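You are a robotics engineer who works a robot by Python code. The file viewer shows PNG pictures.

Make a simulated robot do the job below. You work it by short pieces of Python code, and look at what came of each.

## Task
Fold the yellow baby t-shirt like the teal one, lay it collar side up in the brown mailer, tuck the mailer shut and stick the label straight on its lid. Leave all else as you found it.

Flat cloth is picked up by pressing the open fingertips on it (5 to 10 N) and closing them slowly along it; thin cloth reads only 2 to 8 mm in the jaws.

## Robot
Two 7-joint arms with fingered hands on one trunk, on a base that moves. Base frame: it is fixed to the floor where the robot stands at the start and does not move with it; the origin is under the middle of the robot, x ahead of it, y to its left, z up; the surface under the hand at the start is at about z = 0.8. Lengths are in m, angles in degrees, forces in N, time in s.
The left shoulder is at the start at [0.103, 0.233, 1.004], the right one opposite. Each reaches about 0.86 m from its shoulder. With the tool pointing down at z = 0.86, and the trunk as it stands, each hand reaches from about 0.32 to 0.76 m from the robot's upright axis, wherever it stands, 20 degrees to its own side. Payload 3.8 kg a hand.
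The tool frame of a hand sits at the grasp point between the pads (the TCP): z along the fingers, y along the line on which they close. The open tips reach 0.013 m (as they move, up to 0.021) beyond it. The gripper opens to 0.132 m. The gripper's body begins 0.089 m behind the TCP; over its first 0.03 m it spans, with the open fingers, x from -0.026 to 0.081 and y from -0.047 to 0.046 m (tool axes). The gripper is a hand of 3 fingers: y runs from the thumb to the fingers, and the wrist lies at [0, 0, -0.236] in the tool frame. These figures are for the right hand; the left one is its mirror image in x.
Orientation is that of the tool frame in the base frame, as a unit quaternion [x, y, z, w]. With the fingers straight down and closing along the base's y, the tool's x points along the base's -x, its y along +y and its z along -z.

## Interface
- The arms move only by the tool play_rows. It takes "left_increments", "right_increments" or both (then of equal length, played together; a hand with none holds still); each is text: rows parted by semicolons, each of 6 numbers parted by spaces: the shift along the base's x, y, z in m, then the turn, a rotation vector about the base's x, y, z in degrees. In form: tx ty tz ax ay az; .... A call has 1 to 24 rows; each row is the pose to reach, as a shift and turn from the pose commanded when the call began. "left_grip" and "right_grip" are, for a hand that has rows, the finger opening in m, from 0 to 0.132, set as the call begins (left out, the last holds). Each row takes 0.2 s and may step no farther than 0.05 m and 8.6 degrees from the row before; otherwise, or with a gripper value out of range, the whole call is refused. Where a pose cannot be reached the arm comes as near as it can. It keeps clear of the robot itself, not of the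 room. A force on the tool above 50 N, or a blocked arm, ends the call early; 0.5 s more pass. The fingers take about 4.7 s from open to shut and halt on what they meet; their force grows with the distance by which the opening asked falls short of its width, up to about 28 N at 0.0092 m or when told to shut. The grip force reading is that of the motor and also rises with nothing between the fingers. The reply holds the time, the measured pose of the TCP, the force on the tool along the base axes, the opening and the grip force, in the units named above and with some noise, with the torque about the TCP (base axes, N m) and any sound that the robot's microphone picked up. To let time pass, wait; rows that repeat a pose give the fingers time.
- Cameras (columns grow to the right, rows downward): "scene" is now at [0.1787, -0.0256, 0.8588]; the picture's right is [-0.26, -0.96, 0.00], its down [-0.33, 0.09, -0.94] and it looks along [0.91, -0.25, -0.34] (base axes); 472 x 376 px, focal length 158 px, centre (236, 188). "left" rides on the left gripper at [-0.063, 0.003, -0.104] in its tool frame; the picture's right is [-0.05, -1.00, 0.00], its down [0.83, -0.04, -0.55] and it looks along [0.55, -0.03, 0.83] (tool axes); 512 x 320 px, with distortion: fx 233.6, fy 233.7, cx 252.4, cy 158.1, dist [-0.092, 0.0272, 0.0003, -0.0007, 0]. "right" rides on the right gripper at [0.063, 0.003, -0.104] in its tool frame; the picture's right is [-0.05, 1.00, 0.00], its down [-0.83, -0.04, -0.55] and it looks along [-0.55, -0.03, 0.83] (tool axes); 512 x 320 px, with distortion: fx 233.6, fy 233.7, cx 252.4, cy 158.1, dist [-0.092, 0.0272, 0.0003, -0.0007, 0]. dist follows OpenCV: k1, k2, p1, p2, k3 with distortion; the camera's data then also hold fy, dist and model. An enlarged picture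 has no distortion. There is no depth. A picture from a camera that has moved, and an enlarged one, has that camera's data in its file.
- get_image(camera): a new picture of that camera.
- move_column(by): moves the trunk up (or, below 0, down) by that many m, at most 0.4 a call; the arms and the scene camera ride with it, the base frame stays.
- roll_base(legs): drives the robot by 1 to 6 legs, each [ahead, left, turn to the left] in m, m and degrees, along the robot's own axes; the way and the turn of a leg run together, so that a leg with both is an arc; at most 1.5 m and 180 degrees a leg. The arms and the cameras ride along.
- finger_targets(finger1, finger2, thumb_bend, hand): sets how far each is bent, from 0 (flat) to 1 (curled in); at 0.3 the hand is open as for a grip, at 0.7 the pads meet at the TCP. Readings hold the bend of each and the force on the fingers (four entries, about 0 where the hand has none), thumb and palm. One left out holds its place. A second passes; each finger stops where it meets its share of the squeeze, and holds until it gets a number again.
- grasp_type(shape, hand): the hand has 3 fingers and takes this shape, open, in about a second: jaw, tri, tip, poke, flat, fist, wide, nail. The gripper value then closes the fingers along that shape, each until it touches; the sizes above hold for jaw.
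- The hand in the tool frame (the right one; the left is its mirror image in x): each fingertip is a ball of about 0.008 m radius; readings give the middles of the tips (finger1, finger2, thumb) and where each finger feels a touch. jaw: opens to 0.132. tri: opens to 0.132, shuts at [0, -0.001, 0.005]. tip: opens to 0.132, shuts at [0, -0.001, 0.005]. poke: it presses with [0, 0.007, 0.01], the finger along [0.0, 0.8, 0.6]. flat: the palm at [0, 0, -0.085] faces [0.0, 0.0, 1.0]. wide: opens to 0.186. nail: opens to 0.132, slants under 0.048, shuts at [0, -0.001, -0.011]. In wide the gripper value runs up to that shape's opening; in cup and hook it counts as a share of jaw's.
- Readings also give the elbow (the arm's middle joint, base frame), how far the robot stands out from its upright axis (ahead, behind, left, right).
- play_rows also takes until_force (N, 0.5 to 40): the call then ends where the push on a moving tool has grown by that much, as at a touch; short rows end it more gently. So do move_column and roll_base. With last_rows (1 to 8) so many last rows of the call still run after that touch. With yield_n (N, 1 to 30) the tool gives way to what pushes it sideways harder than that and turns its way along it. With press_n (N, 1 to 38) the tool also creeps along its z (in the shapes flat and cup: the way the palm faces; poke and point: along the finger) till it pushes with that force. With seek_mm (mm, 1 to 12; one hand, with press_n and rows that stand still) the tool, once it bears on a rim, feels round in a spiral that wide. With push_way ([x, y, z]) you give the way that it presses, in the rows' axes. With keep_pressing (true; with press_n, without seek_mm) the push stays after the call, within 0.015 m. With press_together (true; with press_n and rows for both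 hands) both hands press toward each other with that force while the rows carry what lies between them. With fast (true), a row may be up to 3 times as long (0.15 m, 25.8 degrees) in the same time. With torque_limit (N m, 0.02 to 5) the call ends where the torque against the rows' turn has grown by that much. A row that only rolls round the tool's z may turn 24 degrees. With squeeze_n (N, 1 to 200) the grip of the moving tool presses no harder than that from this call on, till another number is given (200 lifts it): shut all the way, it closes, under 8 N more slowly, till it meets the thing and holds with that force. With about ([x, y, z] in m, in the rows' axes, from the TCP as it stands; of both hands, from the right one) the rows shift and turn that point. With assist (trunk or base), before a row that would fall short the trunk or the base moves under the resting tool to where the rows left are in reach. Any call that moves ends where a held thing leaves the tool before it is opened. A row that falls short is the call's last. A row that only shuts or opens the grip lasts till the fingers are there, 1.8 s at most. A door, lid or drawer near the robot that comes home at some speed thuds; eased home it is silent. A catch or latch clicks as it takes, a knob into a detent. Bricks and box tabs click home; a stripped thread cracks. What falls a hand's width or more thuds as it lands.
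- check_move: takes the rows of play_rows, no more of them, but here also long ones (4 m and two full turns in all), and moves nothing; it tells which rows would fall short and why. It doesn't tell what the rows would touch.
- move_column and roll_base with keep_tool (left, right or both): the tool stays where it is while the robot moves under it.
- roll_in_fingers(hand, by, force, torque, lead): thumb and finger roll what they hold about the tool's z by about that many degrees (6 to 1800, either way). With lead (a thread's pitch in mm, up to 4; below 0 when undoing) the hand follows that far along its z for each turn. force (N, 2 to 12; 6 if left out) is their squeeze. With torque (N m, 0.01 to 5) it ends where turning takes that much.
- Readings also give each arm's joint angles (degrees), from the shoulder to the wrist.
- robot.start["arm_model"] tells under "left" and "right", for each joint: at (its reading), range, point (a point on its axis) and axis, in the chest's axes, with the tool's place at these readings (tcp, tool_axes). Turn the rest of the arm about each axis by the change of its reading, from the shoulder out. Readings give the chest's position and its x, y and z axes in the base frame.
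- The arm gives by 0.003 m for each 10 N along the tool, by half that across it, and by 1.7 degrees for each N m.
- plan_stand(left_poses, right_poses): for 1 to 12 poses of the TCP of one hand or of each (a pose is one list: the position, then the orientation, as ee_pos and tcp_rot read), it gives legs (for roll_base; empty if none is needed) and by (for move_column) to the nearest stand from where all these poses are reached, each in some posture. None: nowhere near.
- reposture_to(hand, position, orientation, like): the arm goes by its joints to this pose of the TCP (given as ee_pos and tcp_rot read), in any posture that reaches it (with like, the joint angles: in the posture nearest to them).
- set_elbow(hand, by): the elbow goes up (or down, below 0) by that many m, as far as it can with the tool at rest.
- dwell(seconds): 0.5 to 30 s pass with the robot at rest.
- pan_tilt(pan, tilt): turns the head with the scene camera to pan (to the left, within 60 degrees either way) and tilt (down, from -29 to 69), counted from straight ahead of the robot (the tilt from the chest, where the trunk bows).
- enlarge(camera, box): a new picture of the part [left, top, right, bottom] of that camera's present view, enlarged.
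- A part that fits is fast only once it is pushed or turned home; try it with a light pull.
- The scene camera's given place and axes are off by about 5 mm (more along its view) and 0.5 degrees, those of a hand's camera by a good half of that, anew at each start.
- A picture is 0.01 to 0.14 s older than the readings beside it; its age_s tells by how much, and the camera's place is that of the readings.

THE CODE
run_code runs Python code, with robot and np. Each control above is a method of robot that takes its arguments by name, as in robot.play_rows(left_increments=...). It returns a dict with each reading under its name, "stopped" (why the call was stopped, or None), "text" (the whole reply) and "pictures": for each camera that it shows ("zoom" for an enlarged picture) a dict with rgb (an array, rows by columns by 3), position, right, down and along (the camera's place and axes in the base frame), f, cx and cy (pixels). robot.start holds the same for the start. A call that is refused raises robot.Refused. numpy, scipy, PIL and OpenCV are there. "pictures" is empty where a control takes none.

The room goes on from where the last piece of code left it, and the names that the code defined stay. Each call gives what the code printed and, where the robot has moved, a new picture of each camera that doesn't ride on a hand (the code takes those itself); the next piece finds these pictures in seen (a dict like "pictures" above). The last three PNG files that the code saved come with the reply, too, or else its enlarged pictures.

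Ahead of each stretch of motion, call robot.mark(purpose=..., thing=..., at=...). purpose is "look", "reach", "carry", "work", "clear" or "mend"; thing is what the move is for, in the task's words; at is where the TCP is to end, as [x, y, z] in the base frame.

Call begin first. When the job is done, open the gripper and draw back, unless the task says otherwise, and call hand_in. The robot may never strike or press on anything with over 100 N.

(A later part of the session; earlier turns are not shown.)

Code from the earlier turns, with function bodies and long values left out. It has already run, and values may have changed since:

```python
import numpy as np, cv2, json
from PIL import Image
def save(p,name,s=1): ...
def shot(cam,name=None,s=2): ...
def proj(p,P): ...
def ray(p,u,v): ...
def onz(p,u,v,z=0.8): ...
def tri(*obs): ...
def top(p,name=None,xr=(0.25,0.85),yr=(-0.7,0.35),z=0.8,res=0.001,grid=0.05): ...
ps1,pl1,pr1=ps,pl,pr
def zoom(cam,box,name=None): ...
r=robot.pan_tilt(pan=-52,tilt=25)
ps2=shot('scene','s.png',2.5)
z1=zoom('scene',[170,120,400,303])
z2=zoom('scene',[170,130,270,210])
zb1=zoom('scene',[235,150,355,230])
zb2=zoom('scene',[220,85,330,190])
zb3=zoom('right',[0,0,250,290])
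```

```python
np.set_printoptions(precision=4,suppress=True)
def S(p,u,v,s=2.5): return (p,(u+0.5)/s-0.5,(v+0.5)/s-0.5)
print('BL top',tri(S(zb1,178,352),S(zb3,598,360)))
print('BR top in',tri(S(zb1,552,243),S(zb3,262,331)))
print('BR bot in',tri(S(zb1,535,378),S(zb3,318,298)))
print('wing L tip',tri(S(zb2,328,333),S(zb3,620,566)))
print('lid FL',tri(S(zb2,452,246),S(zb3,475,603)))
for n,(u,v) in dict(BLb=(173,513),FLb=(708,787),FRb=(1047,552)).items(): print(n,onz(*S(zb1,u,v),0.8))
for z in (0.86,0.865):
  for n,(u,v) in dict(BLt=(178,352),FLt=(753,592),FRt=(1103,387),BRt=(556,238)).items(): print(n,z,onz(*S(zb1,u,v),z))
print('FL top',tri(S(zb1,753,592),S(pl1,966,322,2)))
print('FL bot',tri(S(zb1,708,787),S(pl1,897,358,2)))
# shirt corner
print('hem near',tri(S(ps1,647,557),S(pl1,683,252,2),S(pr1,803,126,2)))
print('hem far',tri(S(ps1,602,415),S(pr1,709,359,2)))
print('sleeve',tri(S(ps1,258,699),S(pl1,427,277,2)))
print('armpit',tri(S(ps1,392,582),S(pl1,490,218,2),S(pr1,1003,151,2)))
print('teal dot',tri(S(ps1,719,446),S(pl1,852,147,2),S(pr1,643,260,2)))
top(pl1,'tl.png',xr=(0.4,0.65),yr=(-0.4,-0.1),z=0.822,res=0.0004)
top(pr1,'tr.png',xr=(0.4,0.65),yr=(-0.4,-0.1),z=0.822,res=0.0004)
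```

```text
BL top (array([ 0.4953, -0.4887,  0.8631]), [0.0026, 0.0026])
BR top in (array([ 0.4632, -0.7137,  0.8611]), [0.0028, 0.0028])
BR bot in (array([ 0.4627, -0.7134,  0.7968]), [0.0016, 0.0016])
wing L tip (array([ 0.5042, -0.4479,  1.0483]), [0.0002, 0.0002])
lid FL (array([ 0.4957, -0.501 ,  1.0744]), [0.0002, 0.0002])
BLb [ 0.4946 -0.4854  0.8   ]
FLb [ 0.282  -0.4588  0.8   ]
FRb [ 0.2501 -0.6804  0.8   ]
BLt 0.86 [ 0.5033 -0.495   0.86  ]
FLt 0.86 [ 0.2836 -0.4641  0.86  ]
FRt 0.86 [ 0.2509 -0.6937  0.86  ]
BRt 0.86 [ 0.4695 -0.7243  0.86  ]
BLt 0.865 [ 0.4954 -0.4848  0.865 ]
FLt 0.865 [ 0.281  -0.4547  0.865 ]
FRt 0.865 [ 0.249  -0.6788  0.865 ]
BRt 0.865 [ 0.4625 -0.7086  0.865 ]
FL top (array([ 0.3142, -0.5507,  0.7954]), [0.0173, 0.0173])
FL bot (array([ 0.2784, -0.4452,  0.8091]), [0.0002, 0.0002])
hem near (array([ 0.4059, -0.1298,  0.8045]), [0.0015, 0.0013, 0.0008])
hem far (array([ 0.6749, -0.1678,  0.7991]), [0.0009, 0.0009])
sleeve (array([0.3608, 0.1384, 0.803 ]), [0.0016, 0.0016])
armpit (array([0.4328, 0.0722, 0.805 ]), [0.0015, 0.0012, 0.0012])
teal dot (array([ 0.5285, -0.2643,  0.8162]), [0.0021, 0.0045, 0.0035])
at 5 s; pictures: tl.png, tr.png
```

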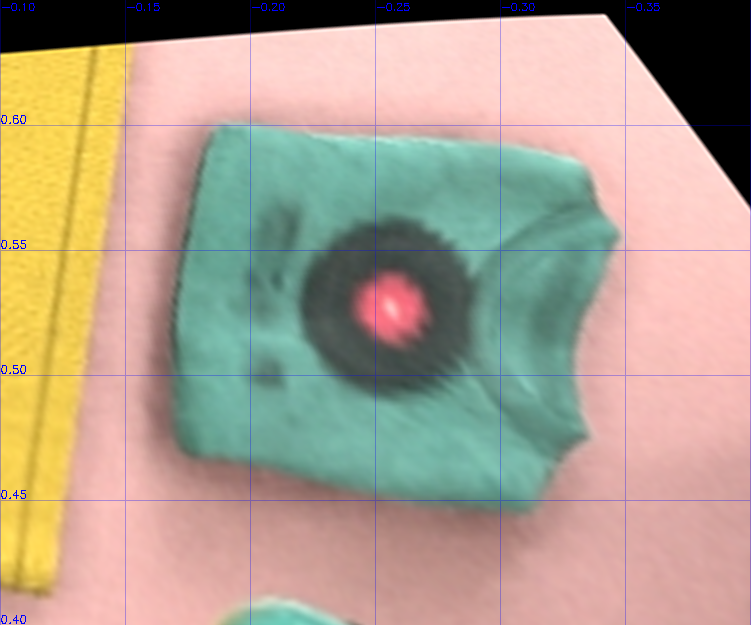

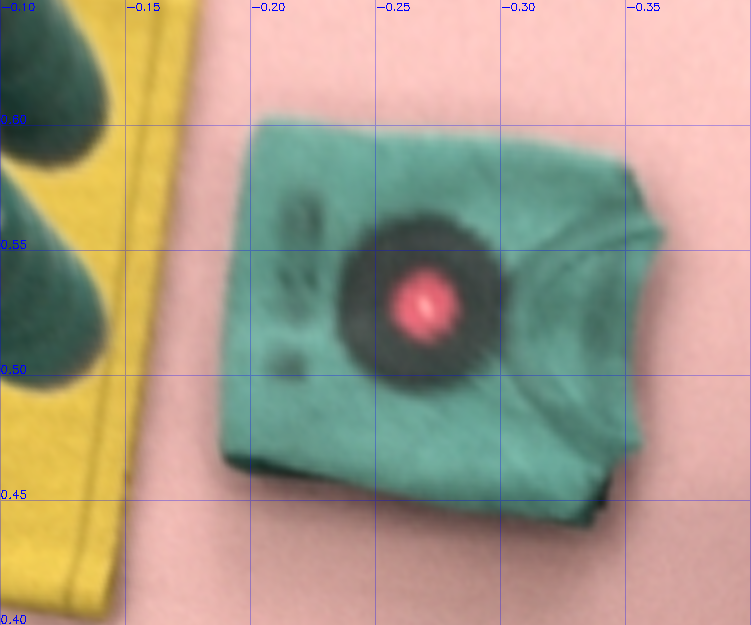

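```python
from scipy.spatial.transform import Rotation as Rot, Slerp
from scipy.optimize import least_squares
AM=robot.start['arm_model']
def fk(h,q):
    m=AM[h];Rm=np.eye(3);t=np.zeros(3);pts=[]
    for i in range(7):
        ax=np.array(m['axis'][i]);ax=ax/np.linalg.norm(ax);p=np.array(m['point'][i])
        pts.append(Rm@p+t)
        Ri=Rot.from_rotvec(ax*np.radians(q[i]-m['at'][i])).as_matrix()
        t=t+Rm@(p-Ri@p);Rm=Rm@Ri
    return Rm@np.array(m['tcp'])+t, Rm@np.array(m['tool_axes']).T, np.array(pts)
def chest(r): return np.array(r['chest position']),np.array(r['chest axes']).T
st=r
c,C=chest(st)
for h in('left','right'):
    p,Rt,pts=fk(h,st[h+'_joint angles']);print(c+C@p,st[h+'_ee_pos']);print(c+pts@C.T)
print(st.keys())
for v in (330,400,455,520,585):
    o,d=ray(pl1,525/2,v/2);print(v,[ (o+d*(z-o[2])/d[2]) for z in (0.0,0.8)])
print('table edge',onz(pl1,307/2,295/2),onz(pl1,700/2,360/2),onz(pl1,1000/2,405/2))
th=np.radians(-7.8);U=np.array([np.cos(th),np.sin(th),0]);V=np.array([-np.sin(th),np.cos(th),0]);Z=np.array([0,0,1.])
O=np.array([0.5405,-0.149,0.0])
def W(a,l,z): return O+a*U+l*V+z*Z
def AL(P): d=np.array(P)-O;return np.array([d@U,d@V,d[2]])
for n,(p,u,v,s) in dict(hemN=(pl1,683,252,2),armN=(pl1,490,218,2),slvNlow=(pl1,498,252,2),slvNtip=(pl1,427,277,2),shN=(pl1,374,172,2),colN=(pl1,339,95,2),hemF=(pr1,709,359,2),
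   s_hemF=(ps1,602,415,2.5),s_hemN=(ps1,647,557,2.5),s_armF=(ps1,452,423,2.5),s_slvFlow=(ps1,465,406,2.5),s_slvFtip=(ps1,422,398,2.5),s_colF=(ps1,300,467,2.5),s_colN=(ps1,253,524,2.5)).items():
    print(n,AL(onz(*S(p,u,v,s),0.803)))
```

```text
[0.5447 0.0603 1.1389] [0.5447, 0.06, 1.1388]
[[0.0061 0.174  1.1773]
 [0.0288 0.2348 1.2007]
 [0.1205 0.2509 1.2268]
 [0.3384 0.2593 1.292 ]
 [0.4191 0.2088 1.3218]
 [0.5449 0.0596 1.3753]
 [0.5449 0.0597 1.3203]]
[ 0.3776 -0.3952  1.1314] [0.3776, -0.395, 1.1317]
[[ 0.0061 -0.1738  1.1773]
 [ 0.002  -0.2427  1.1784]
 [ 0.0201 -0.3134  1.2419]
 [ 0.0913 -0.4717  1.389 ]
 [ 0.1902 -0.4607  1.3951]
 [ 0.3793 -0.3938  1.3677]
 [ 0.3788 -0.3941  1.3127]]
dict_keys(['stopped', 'text', 't', 'left_ee_pos', 'left_tcp_rot', 'left_contact_force', 'left_moment', 'left_grip_width', 'left_grip_force', 'left_shape', 'left_bend', 'left_finger forces', 'left_fingertips', 'left_joint angles', 'left_elbow', 'right_ee_pos', 'right_tcp_rot', 'right_contact_force', 'right_moment', 'right_grip_width', 'right_grip_force', 'right_shape', 'right_bend', 'right_finger forces', 'right_fingertips', 'right_joint angles', 'right_elbow', 'trunk travel left (down, up)', 'robot x, y, heading', 'stands out', 'chest position', 'chest axes', 'head pan, tilt', 'cut short', 'pictures'])
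330 [array([-0.2723, -0.0409,  0.    ]), array([0.2942, 0.0264, 0.8   ])]
400 [array([-0.5845, -0.0626,  0.    ]), array([0.1832, 0.0186, 0.8   ])]
455 [array([-0.8886, -0.084 ,  0.    ]), array([0.075, 0.011, 0.8  ])]
520 [array([-1.347 , -0.1167,  0.    ]), array([-0.0881, -0.0006,  0.8   ])]
585 [array([-1.972 , -0.1616,  0.    ]), array([-0.3105, -0.0166,  0.8   ])]
table edge [0.3309 0.2734 0.8   ] [ 0.2584 -0.1931  0.8   ] [ 0.1928 -0.6616  0.8   ]
hemN [-0.1373 -0.0014  0.803 ]
armN [-0.1379  0.2033  0.803 ]
slvNlow [-0.1733  0.1891  0.803 ]
slvNtip [-0.2159  0.2589  0.803 ]
shN [-0.1113  0.3193  0.803 ]
colN [-0.0472  0.3528  0.803 ]
hemF [ 0.1337 -0.0019  0.803 ]
s_hemF [0.1267 0.0006 0.803 ]
s_hemN [-0.1356  0.0017  0.803 ]
s_armF [0.1287 0.202  0.803 ]
s_slvFlow [0.1793 0.1917 0.803 ]
s_slvFtip [0.2153 0.259  0.803 ]
s_colF [0.0436 0.3538 0.803 ]
s_colN [-0.0503  0.3529  0.803 ]
at 5 s; pictures: none, as the robot has not moved
```

```python
def ori(zd,yd):
    z=np.array(zd,float);z/=np.linalg.norm(z);y=np.array(yd,float);y=y-z*(y@z);y/=np.linalg.norm(y)
    return np.stack([np.cross(y,z),y,z],1)
def Rz(d): return Rot.from_euler('z',d,degrees=True).as_matrix()
def Rax(ax,d): return Rot.from_rotvec(np.array(ax,float)/np.linalg.norm(ax)*np.radians(d)).as_matrix()
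CH0=(np.array([-0.011,-0.0015,1.1803]),C.copy())
def chest_at(bx,by,hd,ch=None):
    c0,C0=ch or CH0
    return np.array([bx,by,0])+Rz(hd)@c0, Rz(hd)@C0
def ik(h,P,Rt,ch,q0,w=0.002):
    c,C=ch;Pl=C.T@(np.array(P)-c);Rl=C.T@Rt
    rg=np.array(AM[h]['range']);lo=rg[:,0]+2;hi=rg[:,1]-2
    q0=np.clip(np.array(q0,float),lo+.01,hi-.01)
    def f(q):
        p,Rm,_=fk(h,q)
        return np.r_[(p-Pl)*100,Rot.from_matrix(Rm@Rl.T).as_rotvec()*20,(q-q0)*w]
    s=least_squares(f,q0,bounds=(lo,hi),max_nfev=60)
    p,Rm,pts=fk(h,s.x)
    return s.x,np.linalg.norm(p-Pl),np.degrees(np.linalg.norm(Rot.from_matrix(Rm@Rl.T).as_rotvec())),c+pts@C.T
def tilt_or(ysign,tilt,yaw=0):
    # tilt>0: fingers point toward +a
    Rb=Rz(yaw)@ori(-Z,ysign*U)
    return Rax(-V,tilt)@Rb
qL=st['left_joint angles'];qR=st['right_joint angles']
for bx in (0.08,0.13):
  ch=chest_at(bx,-0.01,-7.8)
  for ys in (1,-1):
    print('bx',bx,'ys',ys)
    for h,q,seq in (('left',qL,[(-0.19,.24,0),(0.05,.24,-20),(0.19,.24,0),(0.19,.24,15),(-0.05,.24,45)]),('right',qR,[(-.12,.02,0),(-.02,.02,-35),(.12,.02,0),(.02,.02,45)])):
        for a,l,t in seq:
            q,e,ea,pts=ik(h,W(a,l,0.812),tilt_or(ys,t),ch,q)
            print('  ',h,a,t,np.round(q),'err %.3f %.1f'%(e,ea),'elb',pts[3].round(2))
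```

```text
bx 0.08 ys 1
   left -0.19 0 [  77.   60.  -93.  134. -114.   71.  -86.] err 0.000 0.0 elb [0.41 0.39 1.16]
   left 0.05 -20 [  80.   28.  -75.   42.  -85.   93. -151.] err 0.000 0.0 elb [0.46 0.22 1.11]
   left 0.19 0 [  86.   15.  -82.   11.  -84.   72. -168.] err 0.013 4.3 elb [0.45 0.14 1.12]
   left 0.19 15 [  86.   11.  -82.    4.  -86.   64. -170.] err 0.012 3.7 elb [0.44 0.12 1.11]
   left -0.05 45 [  73.  -21. -139.    4.  -98.   84.  -99.] err 0.151 50.6 elb [0.32 0.02 1.01]
   right -0.12 0 [-64. 145.  54. 132.  83. -29.  82.] err 0.131 21.4 elb [ 0.23 -0.48  1.31]
   right -0.02 -35 [-64. 145.  56. 115. 127. -37.  46.] err 0.180 39.4 elb [ 0.23 -0.48  1.31]
   right 0.12 0 [-64. 145.  56. 112.  96. -23.  59.] err 0.217 30.8 elb [ 0.23 -0.48  1.31]
   right 0.02 45 [-64. 145.  50. 127.  25. -28. 117.] err 0.168 22.2 elb [ 0.23 -0.48  1.31]
bx 0.08 ys -1
   left -0.19 0 [  49.   55.  -61.  133. -119.   94.   83.] err 0.000 0.0 elb [0.36 0.41 1.04]
   left 0.05 -20 [  74.   25.  -55.   42. -104.  101.   28.] err 0.000 0.0 elb [0.45 0.22 1.08]
   left 0.19 0 [ 85.  15. -70.  11. -96.  73.  12.] err 0.013 4.3 elb [0.45 0.14 1.12]
   left 0.19 15 [  79.   29.  -72.   44. -106.   65.   34.] err 0.000 0.0 elb [0.46 0.23 1.11]
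   left -0.05 45 [ 110.   27. -145.  128. -162.   70.  161.] err 0.003 2.5 elb [0.46 0.18 1.25]
   right -0.12 0 [-64. 145.  54. 132.  83. -29. -98.] err 0.131 21.4 elb [ 0.23 -0.48  1.31]
   right -0.02 -35 [ -64.  145.   56.  115.  127.  -37. -134.] err 0.180 39.4 elb [ 0.23 -0.48  1.31]
   right 0.12 0 [ -64.  145.   56.  112.   96.  -24. -121.] err 0.217 30.8 elb [ 0.23 -0.48  1.31]
   right 0.02 45 [-64. 145.  50. 127.  25. -28. -63.] err 0.168 22.2 elb [ 0.23 -0.48  1.31]
bx 0.13 ys 1
   left -0.19 0 [  76.   58.  -96.  142. -120.   74.  -76.] err 0.000 0.0 elb [0.47 0.39 1.14]
   left 0.05 -20 [  77.   37.  -76.   65.  -84.   90. -138.] err 0.000 0.0 elb [0.5  0.28 1.11]
   left 0.19 0 [  83.   26.  -77.   37.  -92.   76. -152.] err 0.000 0.0 elb [0.51 0.21 1.12]
   left 0.19 15 [  79.   39.  -79.   67. -107.   64. -131.] err 0.000 0.0 elb [0.5  0.28 1.12]
   left -0.05 45 [ 108.   22. -145.  135. -162.   81.  -13.] err 0.003 1.9 elb [0.51 0.16 1.23]
   right -0.12 0 [-64. 145.  53. 137.  78. -30.  88.] err 0.118 19.8 elb [ 0.28 -0.48  1.31]
   right -0.02 -35 [-64. 145.  55. 119. 126. -38.  48.] err 0.160 35.8 elb [ 0.28 -0.48  1.31]
   right 0.12 0 [-64. 145.  55. 115.  94. -25.  62.] err 0.191 28.2 elb [ 0.28 -0.48  1.31]
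   right 0.02 45 [-64. 145.  49. 132.  23. -32. 120.] err 0.149 22.5 elb [ 0.28 -0.48  1.31]
bx 0.13 ys -1
   left -0.19 0 [  40.   50.  -57.  141. -126.  102.   86.] err 0.000 0.0 elb [0.38 0.41 1.  ]
   left 0.05 -20 [  65.   31.  -49.   65. -107.  106.   41.] err 0.000 0.0 elb [0.48 0.27 1.05]
   left 0.19 0 [  76.   23.  -52.   37. -116.   85.   25.] err 0.000 0.0 elb [0.5  0.2  1.09]
   left 0.19 15 [  66.   32.  -52.   66. -127.   78.   41.] err 0.000 0.0 elb [0.48 0.28 1.06]
   left -0.05 45 [ 108.   22. -145.  135. -162.   81.  167.] err 0.003 1.9 elb [0.51 0.16 1.23]
   right -0.12 0 [-64. 145.  53. 137.  78. -30. -92.] err 0.118 19.7 elb [ 0.28 -0.48  1.31]
   right -0.02 -35 [ -64.  145.   55.  119.  126.  -38. -132.] err 0.160 35.8 elb [ 0.28 -0.48  1.31]
   right 0.12 0 [ -64.  145.   55.  115.   94.  -25. -118.] err 0.191 28.2 elb [ 0.28 -0.48  1.31]
   right 0.02 45 [-64. 145.  49. 132.  23. -32. -60.] err 0.149 22.5 elb [ 0.28 -0.48  1.31]
at 5 s; pictures: none, as the robot has not moved
```

```python
rng=np.random.default_rng(0)
def margin(h,q):
    rg=np.array(AM[h]['range']);return np.minimum(q-rg[:,0],rg[:,1]-q)
def multi(h,P,Rt,ch,n=30):
    rg=np.array(AM[h]['range']);out=[]
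    for i in range(n):
        q,e,ea,pts=ik(h,P,Rt,ch,rng.uniform(rg[:,0],rg[:,1]),w=0.0005)
        if e<0.002 and ea<1: out.append((q,pts))
    return out
ch=chest_at(0.11,-0.01,-7.8)
for ys in(1,-1):
  print('ys',ys)
  for q,pts in sorted(multi('right',W(-.12,.02,.812),tilt_or(ys,0),ch,24),key=lambda x:x[0][0]): print(np.round(q),pts[3].round(2),margin('right',q).min().round())
print(robot.check_move(right_increments="0.046 0.282 -0.25 0 0 82")['text'])
print(robot.check_move(right_increments="0.046 0.282 -0.25 0 0 -98")['text'])
```

```text
ys 1
[  45.   25.  -49.  117.   48. -113.   76.] [ 0.3  -0.37  0.95] 2.0
[  45.   25.  -49.  117.   48. -113.   76.] [ 0.3  -0.37  0.95] 2.0
[  45.   25.  -49.  117.   48. -113.   76.] [ 0.3  -0.37  0.95] 2.0
[  55.   32.  -60.  117.   57. -103.   84.] [ 0.33 -0.39  1.  ] 12.0
[ 61.  35. -67. 117.  62. -96.  88.] [ 0.35 -0.4   1.03] 19.0
[ 67.  38. -73. 117.  65. -90.  91.] [ 0.36 -0.41  1.06] 25.0
[  67.   38.  -73.  117. -115.   90.  -89.] [ 0.36 -0.41  1.06] 25.0
[  70.   39.  -77.  117. -113.   86.  -87.] [ 0.37 -0.41  1.08] 27.0
[  73.   39.  -79.  117. -112.   84.  -86.] [ 0.37 -0.41  1.09] 27.0
[  99.   37. -108.  117. -101.   57.  -78.] [ 0.41 -0.36  1.22] 27.0
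[ 123.   22. -135.  116.   93.  -26.  105.] [ 0.41 -0.25  1.32] 12.0
[ 132.   11. -145.  116.  110.  -11.   95.] [ 0.39 -0.18  1.34] 2.0
ys -1
[  45.   25.  -49.  117. -132.  113.   76.] [ 0.3  -0.37  0.95] 2.0
[  48.   27.  -52.  117. -129.  110.   79.] [ 0.31 -0.38  0.96] 5.0
[  55.   33.  -60.  117. -122.  102.   84.] [ 0.33 -0.39  1.  ] 13.0
[  59.   35.  -65.  117. -119.   98.   87.] [ 0.34 -0.4   1.02] 17.0
[  78.   40.  -86.  117. -109.   78.   96.] [ 0.39 -0.4   1.12] 27.0
[ 90.  39. -98. 117.  75. -67. -81.] [ 0.4  -0.38  1.17] 27.0
[  92.   39. -100.  117. -104.   65.  100.] [ 0.41 -0.38  1.18] 27.0
[ 110.   32. -121.  117.  -96.   44.  104.] [ 0.42 -0.32  1.27] 26.0
[ 113.   30. -124.  117.   86.  -40.  -75.] [ 0.42 -0.3   1.28] 23.0
[ 117.   27. -128.  117.  -92.   35.  105.] [ 0.42 -0.28  1.29] 19.0
right hand would fall short: row 1 (row 1: joint 1, 2 at its end (1 is at the shoulder); short by 0.147 m and 32.0 degrees; another posture of the arm reaches the last pose; with assist the robot looks for a place from which the rows are in reach)
right fingertips at the last pose, as now bent (base frame): [[0.349, -0.114, 0.877], [0.352, -0.09, 0.877], [0.498, -0.124, 0.878]]
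right hand would fall short: row 1 (row 1: joint 1, 2 at its end (1 is at the shoulder); short by 0.145 m and 37.0 degrees; another posture of the arm reaches the last pose; with assist the robot looks for a place from which the rows are in reach)
right fingertips at the last pose, as now bent (base frame): [[0.499, -0.111, 0.877], [0.495, -0.135, 0.877], [0.349, -0.102, 0.878]]
at 5 s; pictures: scene
```

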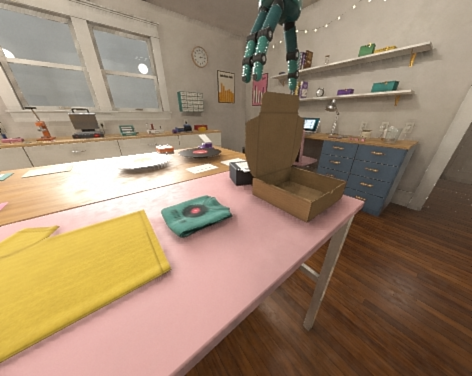

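```python
STA=(0.11,0.04,-7.8)
chA=chest_at(*STA)
ch0=chest(st)
def to_now(P,Rt,stand,now):
    Rr=Rz(now[2])@Rz(stand[2]).T
    return Rr@(np.array(P)-np.array([stand[0],stand[1],0]))+np.array([now[0],now[1],0]),Rr@Rt
for yaw in (0,25):
  Pn,Rn=to_now(W(-.11,.03,.93),tilt_or(-1,0,yaw),STA,st['robot x, y, heading'])
  qg,e,ea,pts=ik('right',Pn,Rn,ch0,[80,45,-85,120,71,-85,-84]);print(Pn,qg.round(),e,ea)
  for s in np.linspace(0,1,9):
    q=np.array(qR)*(1-s)+qg*s;p,Rm,pts=fk('right',q)
    print('%.2f'%s,(ch0[0]+ch0[1]@p).round(3),'zdir',(ch0[1]@Rm[:,2]).round(2),'elb',(ch0[0]+ch0[1]@pts[3]).round(2),'wr',(ch0[0]+ch0[1]@pts[5]).round(2))
for h,q,seq in (('left',qL,[(-0.19,.24,0),(-0.19,.24,20),(0.05,.24,-20),(0.05,.24,-30),(0.19,.24,0),(0.19,.24,15),(-0.05,.24,30),(-0.05,.24,45)]),('right',qg,[(-.12,.02,0),(-.12,.02,20),(-.03,.02,-35),(-.03,.02,-45),(.12,.02,0),(.12,.02,-15),(.03,.02,45)])):
    for a,l,t in seq:
        q0=[80,40,-85,100,-105,80,60] if h=='left' else [80,40,-85,100,75,-80,-110]
        q,e,ea,pts=ik(h,W(a,l,0.812),tilt_or(-1,t),chA,q0)
        print('  ',h,a,t,np.round(q),'err %.3f %.1f'%(e,ea),'elb',pts[3].round(2),'wr',pts[5].round(2))
```

```text
[ 0.3395 -0.0972  0.93  ] [ 86.  52. -74. 124.  87. -86. -90.] 1.9296719909942513e-06 0.0006760881925668489
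0.00 [ 0.378 -0.395  1.131] zdir [-0.01 -0.01 -1.  ] elb [ 0.09 -0.47  1.39] wr [ 0.38 -0.39  1.37]
0.12 [ 0.359 -0.436  1.108] zdir [ 0.02  0.05 -1.  ] elb [ 0.06 -0.51  1.35] wr [ 0.35 -0.45  1.34]
0.25 [ 0.35  -0.444  1.067] zdir [ 0.03  0.13 -0.99] elb [ 0.05 -0.54  1.3 ] wr [ 0.34 -0.47  1.3 ]
0.38 [ 0.353 -0.417  1.02 ] zdir [ 0.01  0.21 -0.98] elb [ 0.06 -0.55  1.25] wr [ 0.35 -0.47  1.25]
0.50 [ 0.362 -0.363  0.981] zdir [-0.03  0.26 -0.96] elb [ 0.1  -0.55  1.2 ] wr [ 0.37 -0.43  1.21]
0.62 [ 0.37  -0.291  0.954] zdir [-0.08  0.27 -0.96] elb [ 0.15 -0.54  1.17] wr [ 0.39 -0.36  1.18]
0.75 [ 0.369 -0.215  0.94 ] zdir [-0.11  0.22 -0.97] elb [ 0.21 -0.5   1.16] wr [ 0.39 -0.27  1.17]
0.88 [ 0.357 -0.147  0.934] zdir [-0.09  0.13 -0.99] elb [ 0.27 -0.45  1.16] wr [ 0.38 -0.18  1.17]
1.00 [ 0.339 -0.097  0.93 ] zdir [-0. -0. -1.] elb [ 0.31 -0.39  1.19] wr [ 0.34 -0.1   1.17]
[ 0.3395 -0.0972  0.93  ] [  87.   52.  -75.  124.   87.  -86. -115.] 3.2439852136100927e-06 0.0017438475062068514
0.00 [ 0.378 -0.395  1.131] zdir [-0.01 -0.01 -1.  ] elb [ 0.09 -0.47  1.39] wr [ 0.38 -0.39  1.37]
0.12 [ 0.359 -0.436  1.108] zdir [ 0.03  0.05 -1.  ] elb [ 0.06 -0.51  1.35] wr [ 0.35 -0.45  1.34]
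0.25 [ 0.35  -0.444  1.067] zdir [ 0.03  0.13 -0.99] elb [ 0.05 -0.54  1.3 ] wr [ 0.34 -0.47  1.3 ]
0.38 [ 0.353 -0.417  1.02 ] zdir [ 0.01  0.21 -0.98] elb [ 0.06 -0.55  1.25] wr [ 0.35 -0.47  1.25]
0.50 [ 0.363 -0.363  0.981] zdir [-0.03  0.26 -0.96] elb [ 0.1  -0.55  1.2 ] wr [ 0.37 -0.42  1.21]
0.62 [ 0.371 -0.291  0.954] zdir [-0.08  0.27 -0.96] elb [ 0.15 -0.54  1.17] wr [ 0.39 -0.35  1.18]
0.75 [ 0.369 -0.214  0.94 ] zdir [-0.1   0.23 -0.97] elb [ 0.21 -0.5   1.16] wr [ 0.39 -0.27  1.17]
0.88 [ 0.357 -0.146  0.934] zdir [-0.09  0.13 -0.99] elb [ 0.27 -0.45  1.16] wr [ 0.38 -0.18  1.17]
1.00 [ 0.339 -0.097  0.93 ] zdir [-0. -0. -1.] elb [ 0.31 -0.39  1.19] wr [ 0.34 -0.1   1.17]
   left -0.19 0 [  69.   49.  -83.  134. -117.   84.  101.] err 0.000 0.0 elb [0.45 0.4  1.09] wr [0.38 0.11 1.05]
   left -0.19 20 [ 119.   16. -138.  142. -147.   57.  170.] err 0.001 0.2 elb [0.47 0.16 1.28] wr [0.31 0.12 1.03]
   left 0.05 -20 [ 80.  26. -75.  50. -86.  92.  38.] err 0.000 0.0 elb [0.49 0.26 1.11] wr [0.7  0.07 1.03]
   left 0.05 -30 [ 84.   9. -73.  11. -86. 102.  18.] err 0.002 0.6 elb [0.47 0.17 1.1 ] wr [0.74 0.07 1.02]
   left 0.19 0 [ 87.  10. -80.  11. -86.  74.  17.] err 0.007 2.4 elb [0.47 0.17 1.12] wr [0.75 0.07 1.05]
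   left 0.19 15 [  82.   28.  -80.   52. -105.   64.   45.] err 0.000 0.0 elb [0.49 0.27 1.12] wr [0.7  0.07 1.04]
   left -0.05 30 [  65.   47.  -82.  127. -150.   85.   98.] err 0.000 0.0 elb [0.44 0.4  1.07] wr [0.41 0.11 1.02]
   left -0.05 45 [  96.   34. -126.  129. -162.   83.  142.] err 0.000 0.0 elb [0.5  0.29 1.18] wr [0.36 0.12 0.98]
   right -0.12 0 [ 74.  48. -83. 121.  70. -78. -90.] err 0.000 0.0 elb [ 0.36 -0.4   1.12] wr [ 0.42 -0.11  1.05]
   right -0.12 20 [ 67.  47. -85. 133.  40. -88. -76.] err 0.000 0.0 elb [ 0.34 -0.4   1.08] wr [ 0.34 -0.1   1.03]
   right -0.03 -35 [  76.   28.  -74.   57.  102. -101. -136.] err 0.000 0.0 elb [ 0.4  -0.29  1.09] wr [ 0.65 -0.14  1.01]
   right -0.03 -45 [  77.   17.  -71.   33.  101. -112. -148.] err 0.000 0.0 elb [ 0.41 -0.23  1.07] wr [ 0.68 -0.15  0.98]
   right 0.12 0 [  82.   29.  -77.   56.   84.  -77. -136.] err 0.000 0.0 elb [ 0.41 -0.29  1.12] wr [ 0.66 -0.15  1.05]
   right 0.12 -15 [  86.    9.  -76.   11.   93.  -89. -162.] err 0.005 1.6 elb [ 0.42 -0.18  1.11] wr [ 0.71 -0.15  1.04]
   right 0.03 45 [ 66.  45. -87. 117.  14. -80. -79.] err 0.000 0.0 elb [ 0.34 -0.39  1.07] wr [ 0.41 -0.11  0.98]
at 5 s; pictures: none, as the robot has not moved
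```

```python
last=st
def upd(r,show=True):
    global last
    last=r
    if show: brief(r)
    return r
def brief(r,hands=('left','right')):
    print('t',r['t'],'stopped:',r['stopped'],'| base',r['robot x, y, heading'],'chest',r['chest position'])
    for h in hands:
        print(' ',h,r[h+'_ee_pos'],'AL',AL(r[h+'_ee_pos']).round(4),'F',r[h+'_contact_force'],'w',r[h+'_grip_width'],'gf',r[h+'_grip_force'],'ff',r[h+'_finger forces'],'q',[round(x) for x in r[h+'_joint angles']])
    known=('t:','left_','right_','trunk','robot x','stands','chest','head')
    for ln in r['text'].split('\n'):
        if not ln.startswith(known): print('  >',ln)
def quat(Rm): return Rot.from_matrix(Rm).as_quat().tolist()
Pn,Rn=to_now(W(-.106,.02,.93),tilt_or(-1,0,25),STA,st['robot x, y, heading'])
robot.mark(purpose="reach",thing="yellow t-shirt, near hem corner",at=Pn.tolist())
upd(robot.reposture_to(hand='right',position=Pn.tolist(),orientation=quat(Rn),like=[82,52,-70,124,85,-88,-115]))
bx,by,hd=last['robot x, y, heading']
robot.mark(purpose="reach",thing="yellow t-shirt, near hem corner",at=W(-.106,.02,.93).tolist())
d=Rz(-(hd+STA[2])/2)@np.array([STA[0]-bx,STA[1]-by,0])
upd(robot.roll_base(legs=[[float(d[0]),float(d[1]),STA[2]-hd]]))
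upd(robot.pan_tilt(pan=3,tilt=45),False)
ps=shot('scene','s.png',2.5);pl=shot('left','l.png');pr=shot('right','r.png')
```

```text
t 9.3 stopped: None | base [-0.0027, 0.0016, -0.0] chest [-0.0137, -0.0001, 1.1803]
  left [0.5446, 0.0597, 1.1389] AL [-0.0243  0.2073  1.1389] F [-0.1, 0.0, 0.0] w 0.1319 gf 0.0 ff [0.1, 0.0, 0.0, 0.0, 0.0, 0.0] q [110, 33, -68, 57, -81, 106, -41]
  right [0.3439, -0.1073, 0.9297] AL [-0.2004  0.0146  0.9297] F [-1.3, 3.6, -1.3] w 0.1319 gf 0.1 ff [0.1, 0.0, 0.0, 0.0, 0.1, 0.1] q [82, 53, -69, 124, 86, -89, -117]
t 11.2 stopped: None | base [0.1124, 0.0389, -7.7] chest [0.0969, 0.0401, 1.1806]
  left [0.6585, 0.0253, 1.1398] AL [0.0933 0.1887 1.1398] F [0.0, 0.1, 0.0] w 0.1319 gf 0.0 ff [0.0, 0.1, 0.0, 0.1, 0.0, 0.0] q [110, 33, -68, 57, -81, 106, -41]
  right [0.4366, -0.1136, 0.9304] AL [-0.1077  0.021   0.9304] F [-0.8, 3.6, -1.5] w 0.1319 gf 0.0 ff [0.0, 0.0, 0.0, 0.0, 0.0, 0.0] q [82, 53, -69, 124, 86, -90, -117]
at 13 s; pictures: scene, s.png, l.png, r.png
```

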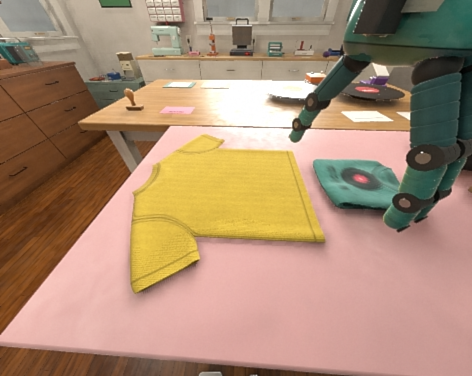

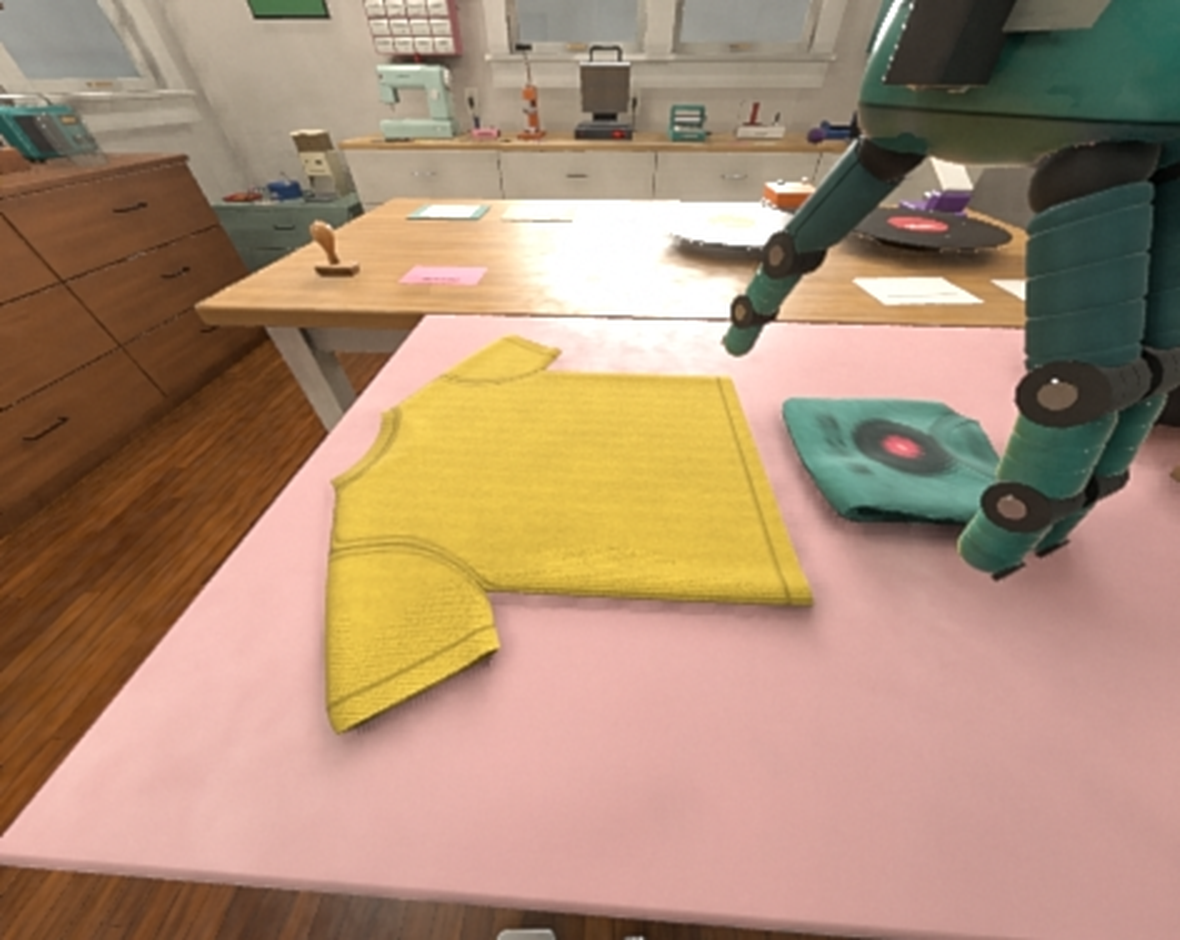

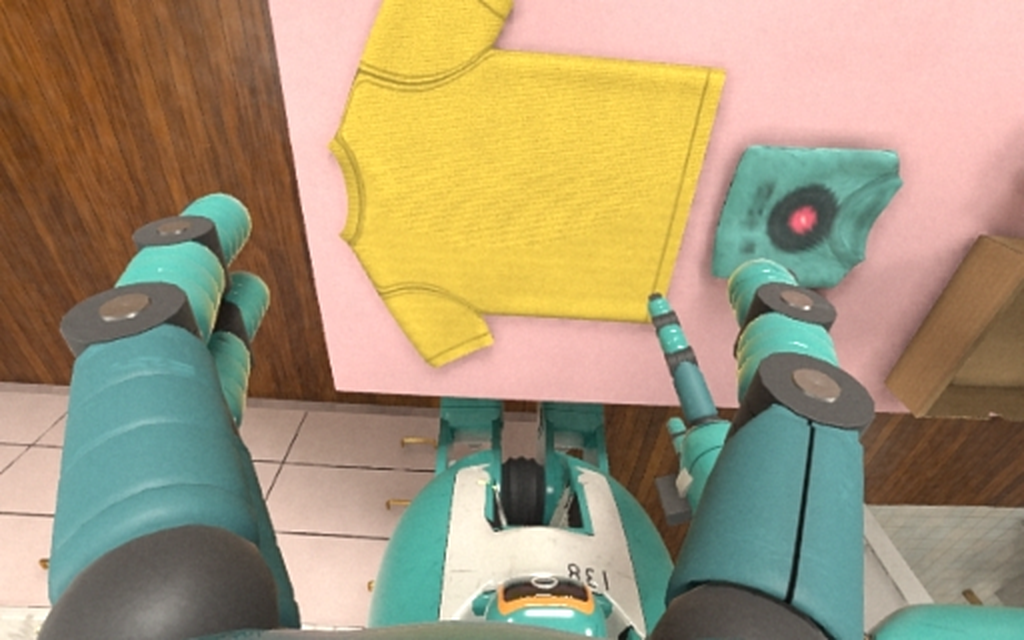

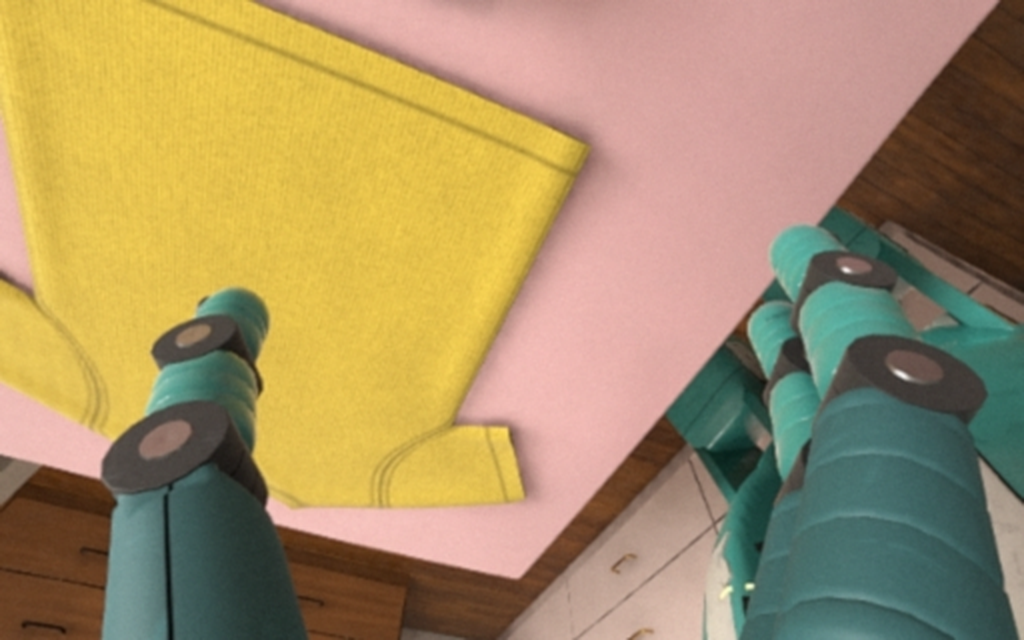

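```python
def topA(p,name=None,ar=(-0.26,0.26),lr=(-0.2,0.42),z=0.803,res=0.0006,grid=0.05,Wf=None):
    Wf=Wf or (O,U,V)
    xs=np.arange(ar[1],ar[0],-res);ys=np.arange(lr[1],lr[0],-res)
    Y,X=np.meshgrid(ys,xs)
    P=Wf[0]+X.ravel()[:,None]*Wf[1]+Y.ravel()[:,None]*Wf[2]+z*Z
    uv=np.nan_to_num(proj(p,P),nan=-10).astype(np.float32)
    im=cv2.remap(np.ascontiguousarray(p['rgb']),uv[:,0].reshape(X.shape),uv[:,1].reshape(X.shape),cv2.INTER_CUBIC)
    ov=im.copy()
    gx=np.arange(np.ceil(ar[0]/grid)*grid,ar[1],grid);gy=np.arange(np.ceil(lr[0]/grid)*grid,lr[1],grid)
    for x in gx: v=int(round((ar[1]-x)/res));cv2.line(ov,(0,v),(im.shape[1],v),(0,0,255),1)
    for y in gy: u=int(round((lr[1]-y)/res));cv2.line(ov,(u,0),(u,im.shape[0]),(0,0,255),1)
    im=cv2.addWeighted(ov,0.3,im,0.7,0)
    for x in gx: v=int(round((ar[1]-x)/res));cv2.putText(im,'%.2f'%x,(0,v-2),0,0.4,(0,0,255),1)
    for y in gy: u=int(round((lr[1]-y)/res));cv2.putText(im,'%.2f'%y,(u+1,10),0,0.4,(0,0,255),1)
    if name: Image.fromarray(im).save(name)
    return im
def A3(*o):
    X,e=tri(*o);return AL(X),e
print('hemN',A3(S(ps,812,603),S(pr,589,147,2)),AL(onz(*S(pr,589,147,2),.803)))
print('armN',A3(S(ps,488,590),S(pr,453,425,2),S(pl,479,313,2)))
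print('slvtip',A3(S(ps,337,732),S(pr,525,499,2),S(pl,436,367,2)))
print('slvlow',A3(S(ps,499,648),S(pr,509,428,2),S(pl,495,345,2)))
print('hemF',A3(S(ps,731,378),S(pl,725,71,2)))
topA(ps,'ts.png');topA(pl,'tl.png');topA(pr,'tr.png')
```

```text
hemN (array([-0.1392,  0.0002,  0.8079]), [0.003, 0.003]) [-0.1425 -0.0012  0.803 ]
armN (array([-0.1381,  0.2071,  0.8001]), [0.0029, 0.0049, 0.0034])
slvtip (array([-0.2187,  0.2612,  0.8038]), [0.0011, 0.0042, 0.0041])
slvlow (array([-0.1757,  0.1887,  0.8071]), [0.0016, 0.0027, 0.0016])
hemF (array([ 0.1273, -0.0003,  0.8022]), [0.0007, 0.0007])
at 13 s; pictures: ts.png, tl.png, tr.png
```

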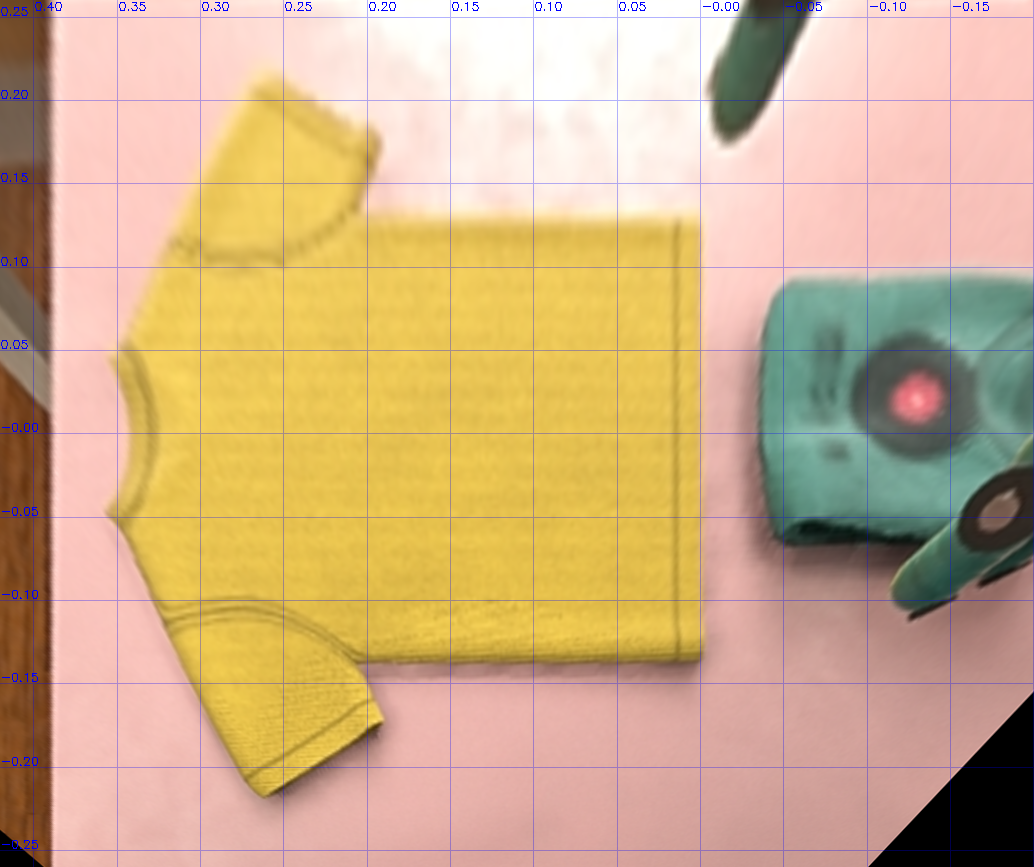

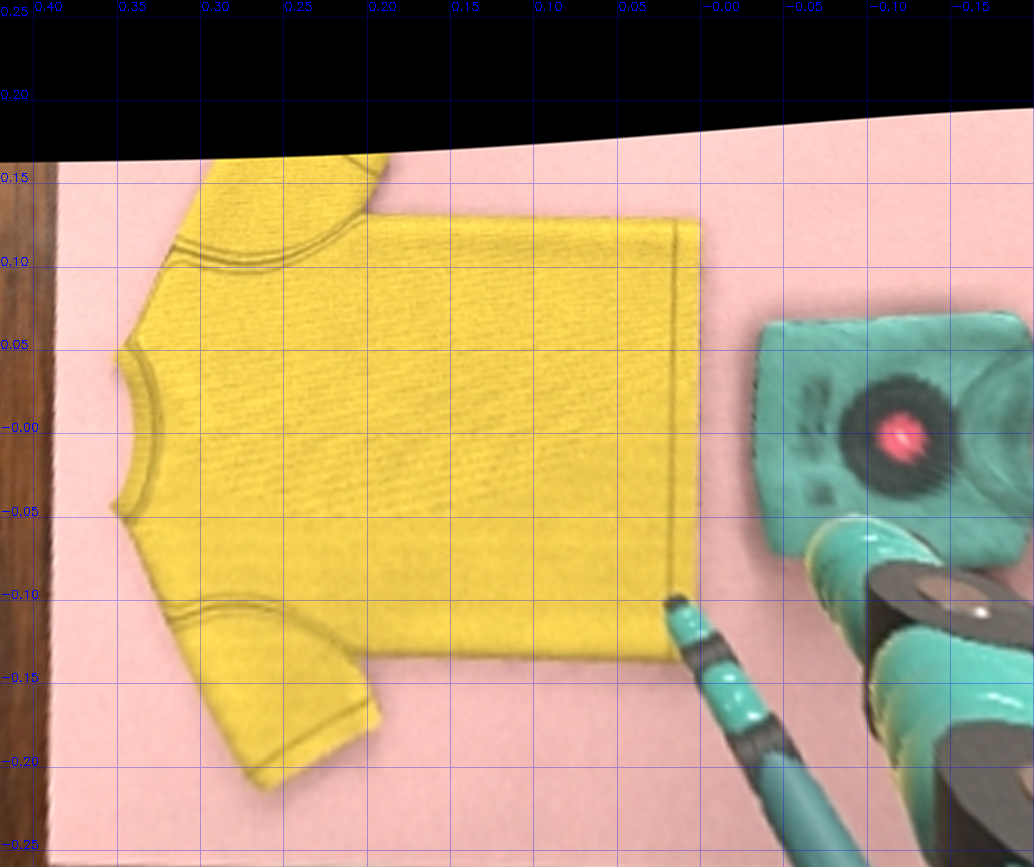

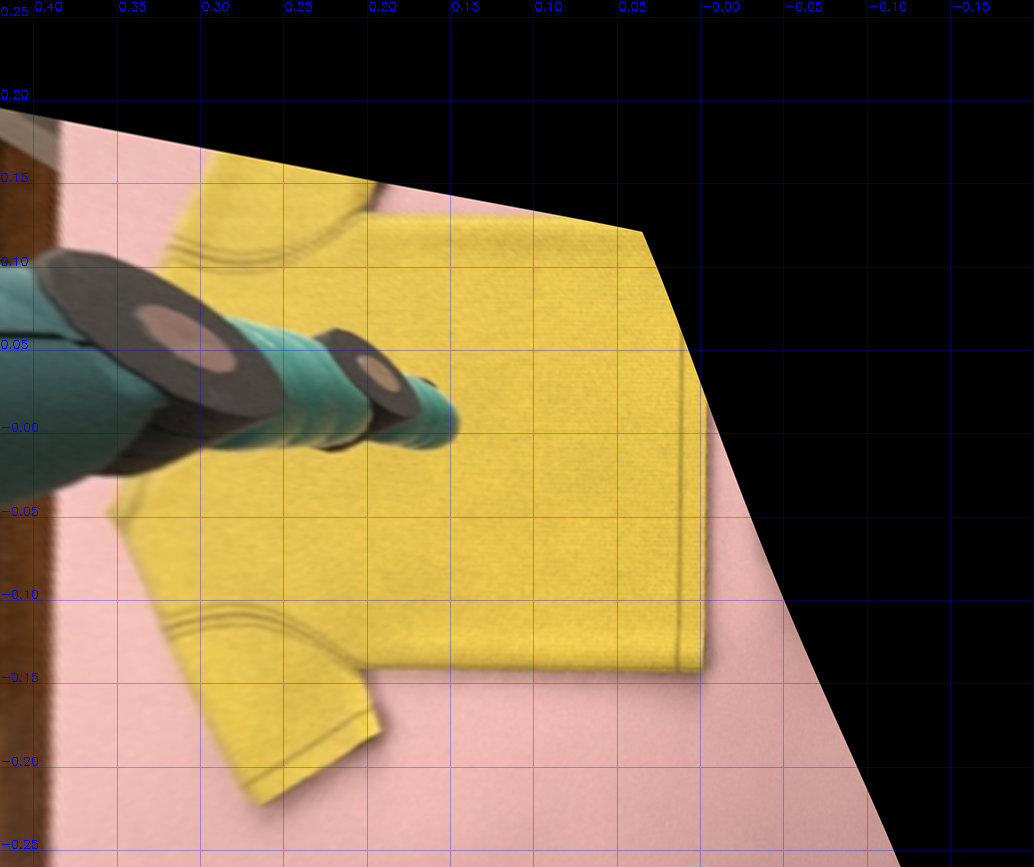

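```python
def pose(h,r=None):
    r=r or last
    return np.array(r[h+'_ee_pos']),Rot.from_quat(r[h+'_tcp_rot']).as_matrix()
def rows_txt(h,poses,base=None):
    P0,R0=base or pose(h)
    return '; '.join(' '.join('%.5f'%x for x in np.r_[np.array(P)-P0,np.degrees(Rot.from_matrix(Rm@R0.T).as_rotvec())]) for P,Rm in poses)
def path(keys,n=None,step=0.035,astep=7.0,ease=True,smooth=True):
    # keys: list of (P,R), first is the start; gives n poses
    from scipy.interpolate import PchipInterpolator
    Ps=np.array([k[0] for k in keys],float);Rs=Rot.from_matrix(np.array([k[1] for k in keys]))
    d=[max(np.linalg.norm(Ps[i+1]-Ps[i])/step,np.degrees((Rs[i+1]*Rs[i].inv()).magnitude())/astep,1e-3) for i in range(len(keys)-1)]
    s=np.r_[0,np.cumsum(d)]
    if n is None: n=max(1,int(np.ceil(s[-1]*(1.15 if ease else 1))))
    t=np.arange(1,n+1)/n
    if ease: t=0.7*t+0.3*(3*t*t-2*t**3)
    t=np.clip(t*s[-1],0,s[-1])
    PP=PchipInterpolator(s,Ps)(t) if smooth and len(keys)>2 else np.stack([np.interp(t,s,Ps[:,i]) for i in range(3)],1)
    RR=Slerp(s,Rs)(t).as_matrix()
    return list(zip(PP,RR))
def both(kl,kr,**k):
    n=max(len(path(kl,**k)),len(path(kr,**k)));return path(kl,n=n,**k),path(kr,n=n,**k)
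def chk(left=None,right=None):
    a={}
    if left: a['left_increments']=rows_txt('left',left)
    if right: a['right_increments']=rows_txt('right',right)
    t=robot.check_move(**a)['text'];print(t);return t
def play(left=None,right=None,show=True,**k):
    if left: k['left_increments']=rows_txt('left',left)
    if right: k['right_increments']=rows_txt('right',right)
    return upd(robot.play_rows(**k),show)
def tips(h,r=None):
    r=r or last;P,Rm=pose(h,r);return P+np.array(r[h+'_fingertips'])@Rm.T
gL=(W(-0.176,0.251,0.85),tilt_or(-1,0,0)); gR=(W(-0.108,0.018,0.85),tilt_or(-1,0,25))
pL,pR=both([pose('left'),(W(-0.15,0.25,0.93),tilt_or(-1,0,-10)),gL],[pose('right'),gR])
print(len(pL));t=chk(pL,pR)
```

```text
16
every row is in reach
left fingertips at the last pose, as now bent (base frame): [[0.328, 0.145, 0.845], [0.325, 0.122, 0.845], [0.474, 0.114, 0.846]]
right fingertips at the last pose, as now bent (base frame): [[0.368, -0.15, 0.845], [0.361, -0.127, 0.845], [0.507, -0.095, 0.846]]
at 13 s; pictures: scene
```

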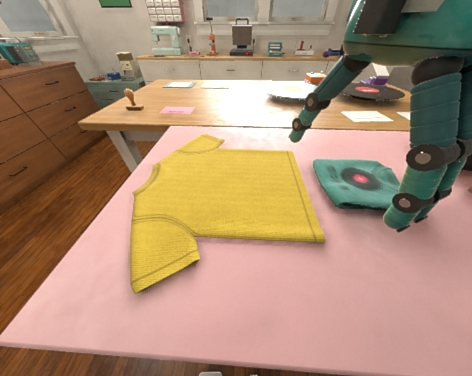

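```python
robot.mark(purpose="reach",thing="yellow t-shirt, near sleeve and hem corner",at=gL[0].tolist())
play(pL,pR,left_grip=0.042,right_grip=0.042)
print(last['left_fingertips'],last['right_fingertips'])
print([AL(t) for t in tips('left')],[AL(t) for t in tips('right')])
def mark_tips(p,h,name,z=0.803,s=2):
    im=np.array(Image.fromarray(p['rgb']).resize((p['rgb'].shape[1]*s,p['rgb'].shape[0]*s),Image.LANCZOS))
    for t in tips(h):
        for P,c in((t,(255,0,0)),(np.r_[t[:2],z],(0,0,255))):
            u,v=(proj(p,P)[0]+0.5)*s-0.5
            if np.isfinite(u): cv2.circle(im,(int(u),int(v)),4,c,-1)
    Image.fromarray(im).save(name)
ps=shot('scene','s.png',2.5);pl=shot('left');pr=shot('right')
mark_tips(pl,'left','l.png');mark_tips(pr,'right','r.png')
```

```text
t 16.4 stopped: None | base [0.1126, 0.0389, -7.7] chest [0.0979, 0.0403, 1.1803]
  left [0.3997, 0.1238, 0.8505] AL [-0.1765  0.2512  0.8505] F [0.8, 1.1, 0.5] w 0.0423 gf 0.1 ff [0.0, 0.0, 0.0, 0.0, 0.0, 0.0] q [82, 54, -88, 135, -108, 77, 100]
  right [0.4359, -0.1163, 0.8503] AL [-0.1081  0.0182  0.8503] F [-0.9, 3.6, -1.7] w 0.0412 gf 0.0 ff [0.0, 0.0, 0.1, 0.0, 0.1, 0.0] q [74, 50, -75, 122, 74, -84, -118]
  > left joints allow a turn about the tool's z of: [280.0, -90.0]
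  > right joints allow a turn about the tool's z of: [300.0, -50.0]
[[-0.0124, 0.0292, 0.0043], [0.012, 0.0286, 0.0057], [-0.0005, -0.0297, 0.0038]] [[0.0119, 0.0296, 0.0048], [-0.0119, 0.0297, 0.0049], [0.0006, -0.0302, 0.0037]]
[array([-0.2057,  0.2636,  0.8463]), array([-0.2051,  0.2392,  0.8448]), array([-0.1468,  0.2516,  0.8467])] [array([-0.1299, -0.0051,  0.8456]), array([-0.14  ,  0.0164,  0.8455]), array([-0.0805,  0.0304,  0.8465])]
at 16 s; pictures: scene, s.png, l.png, r.png
```

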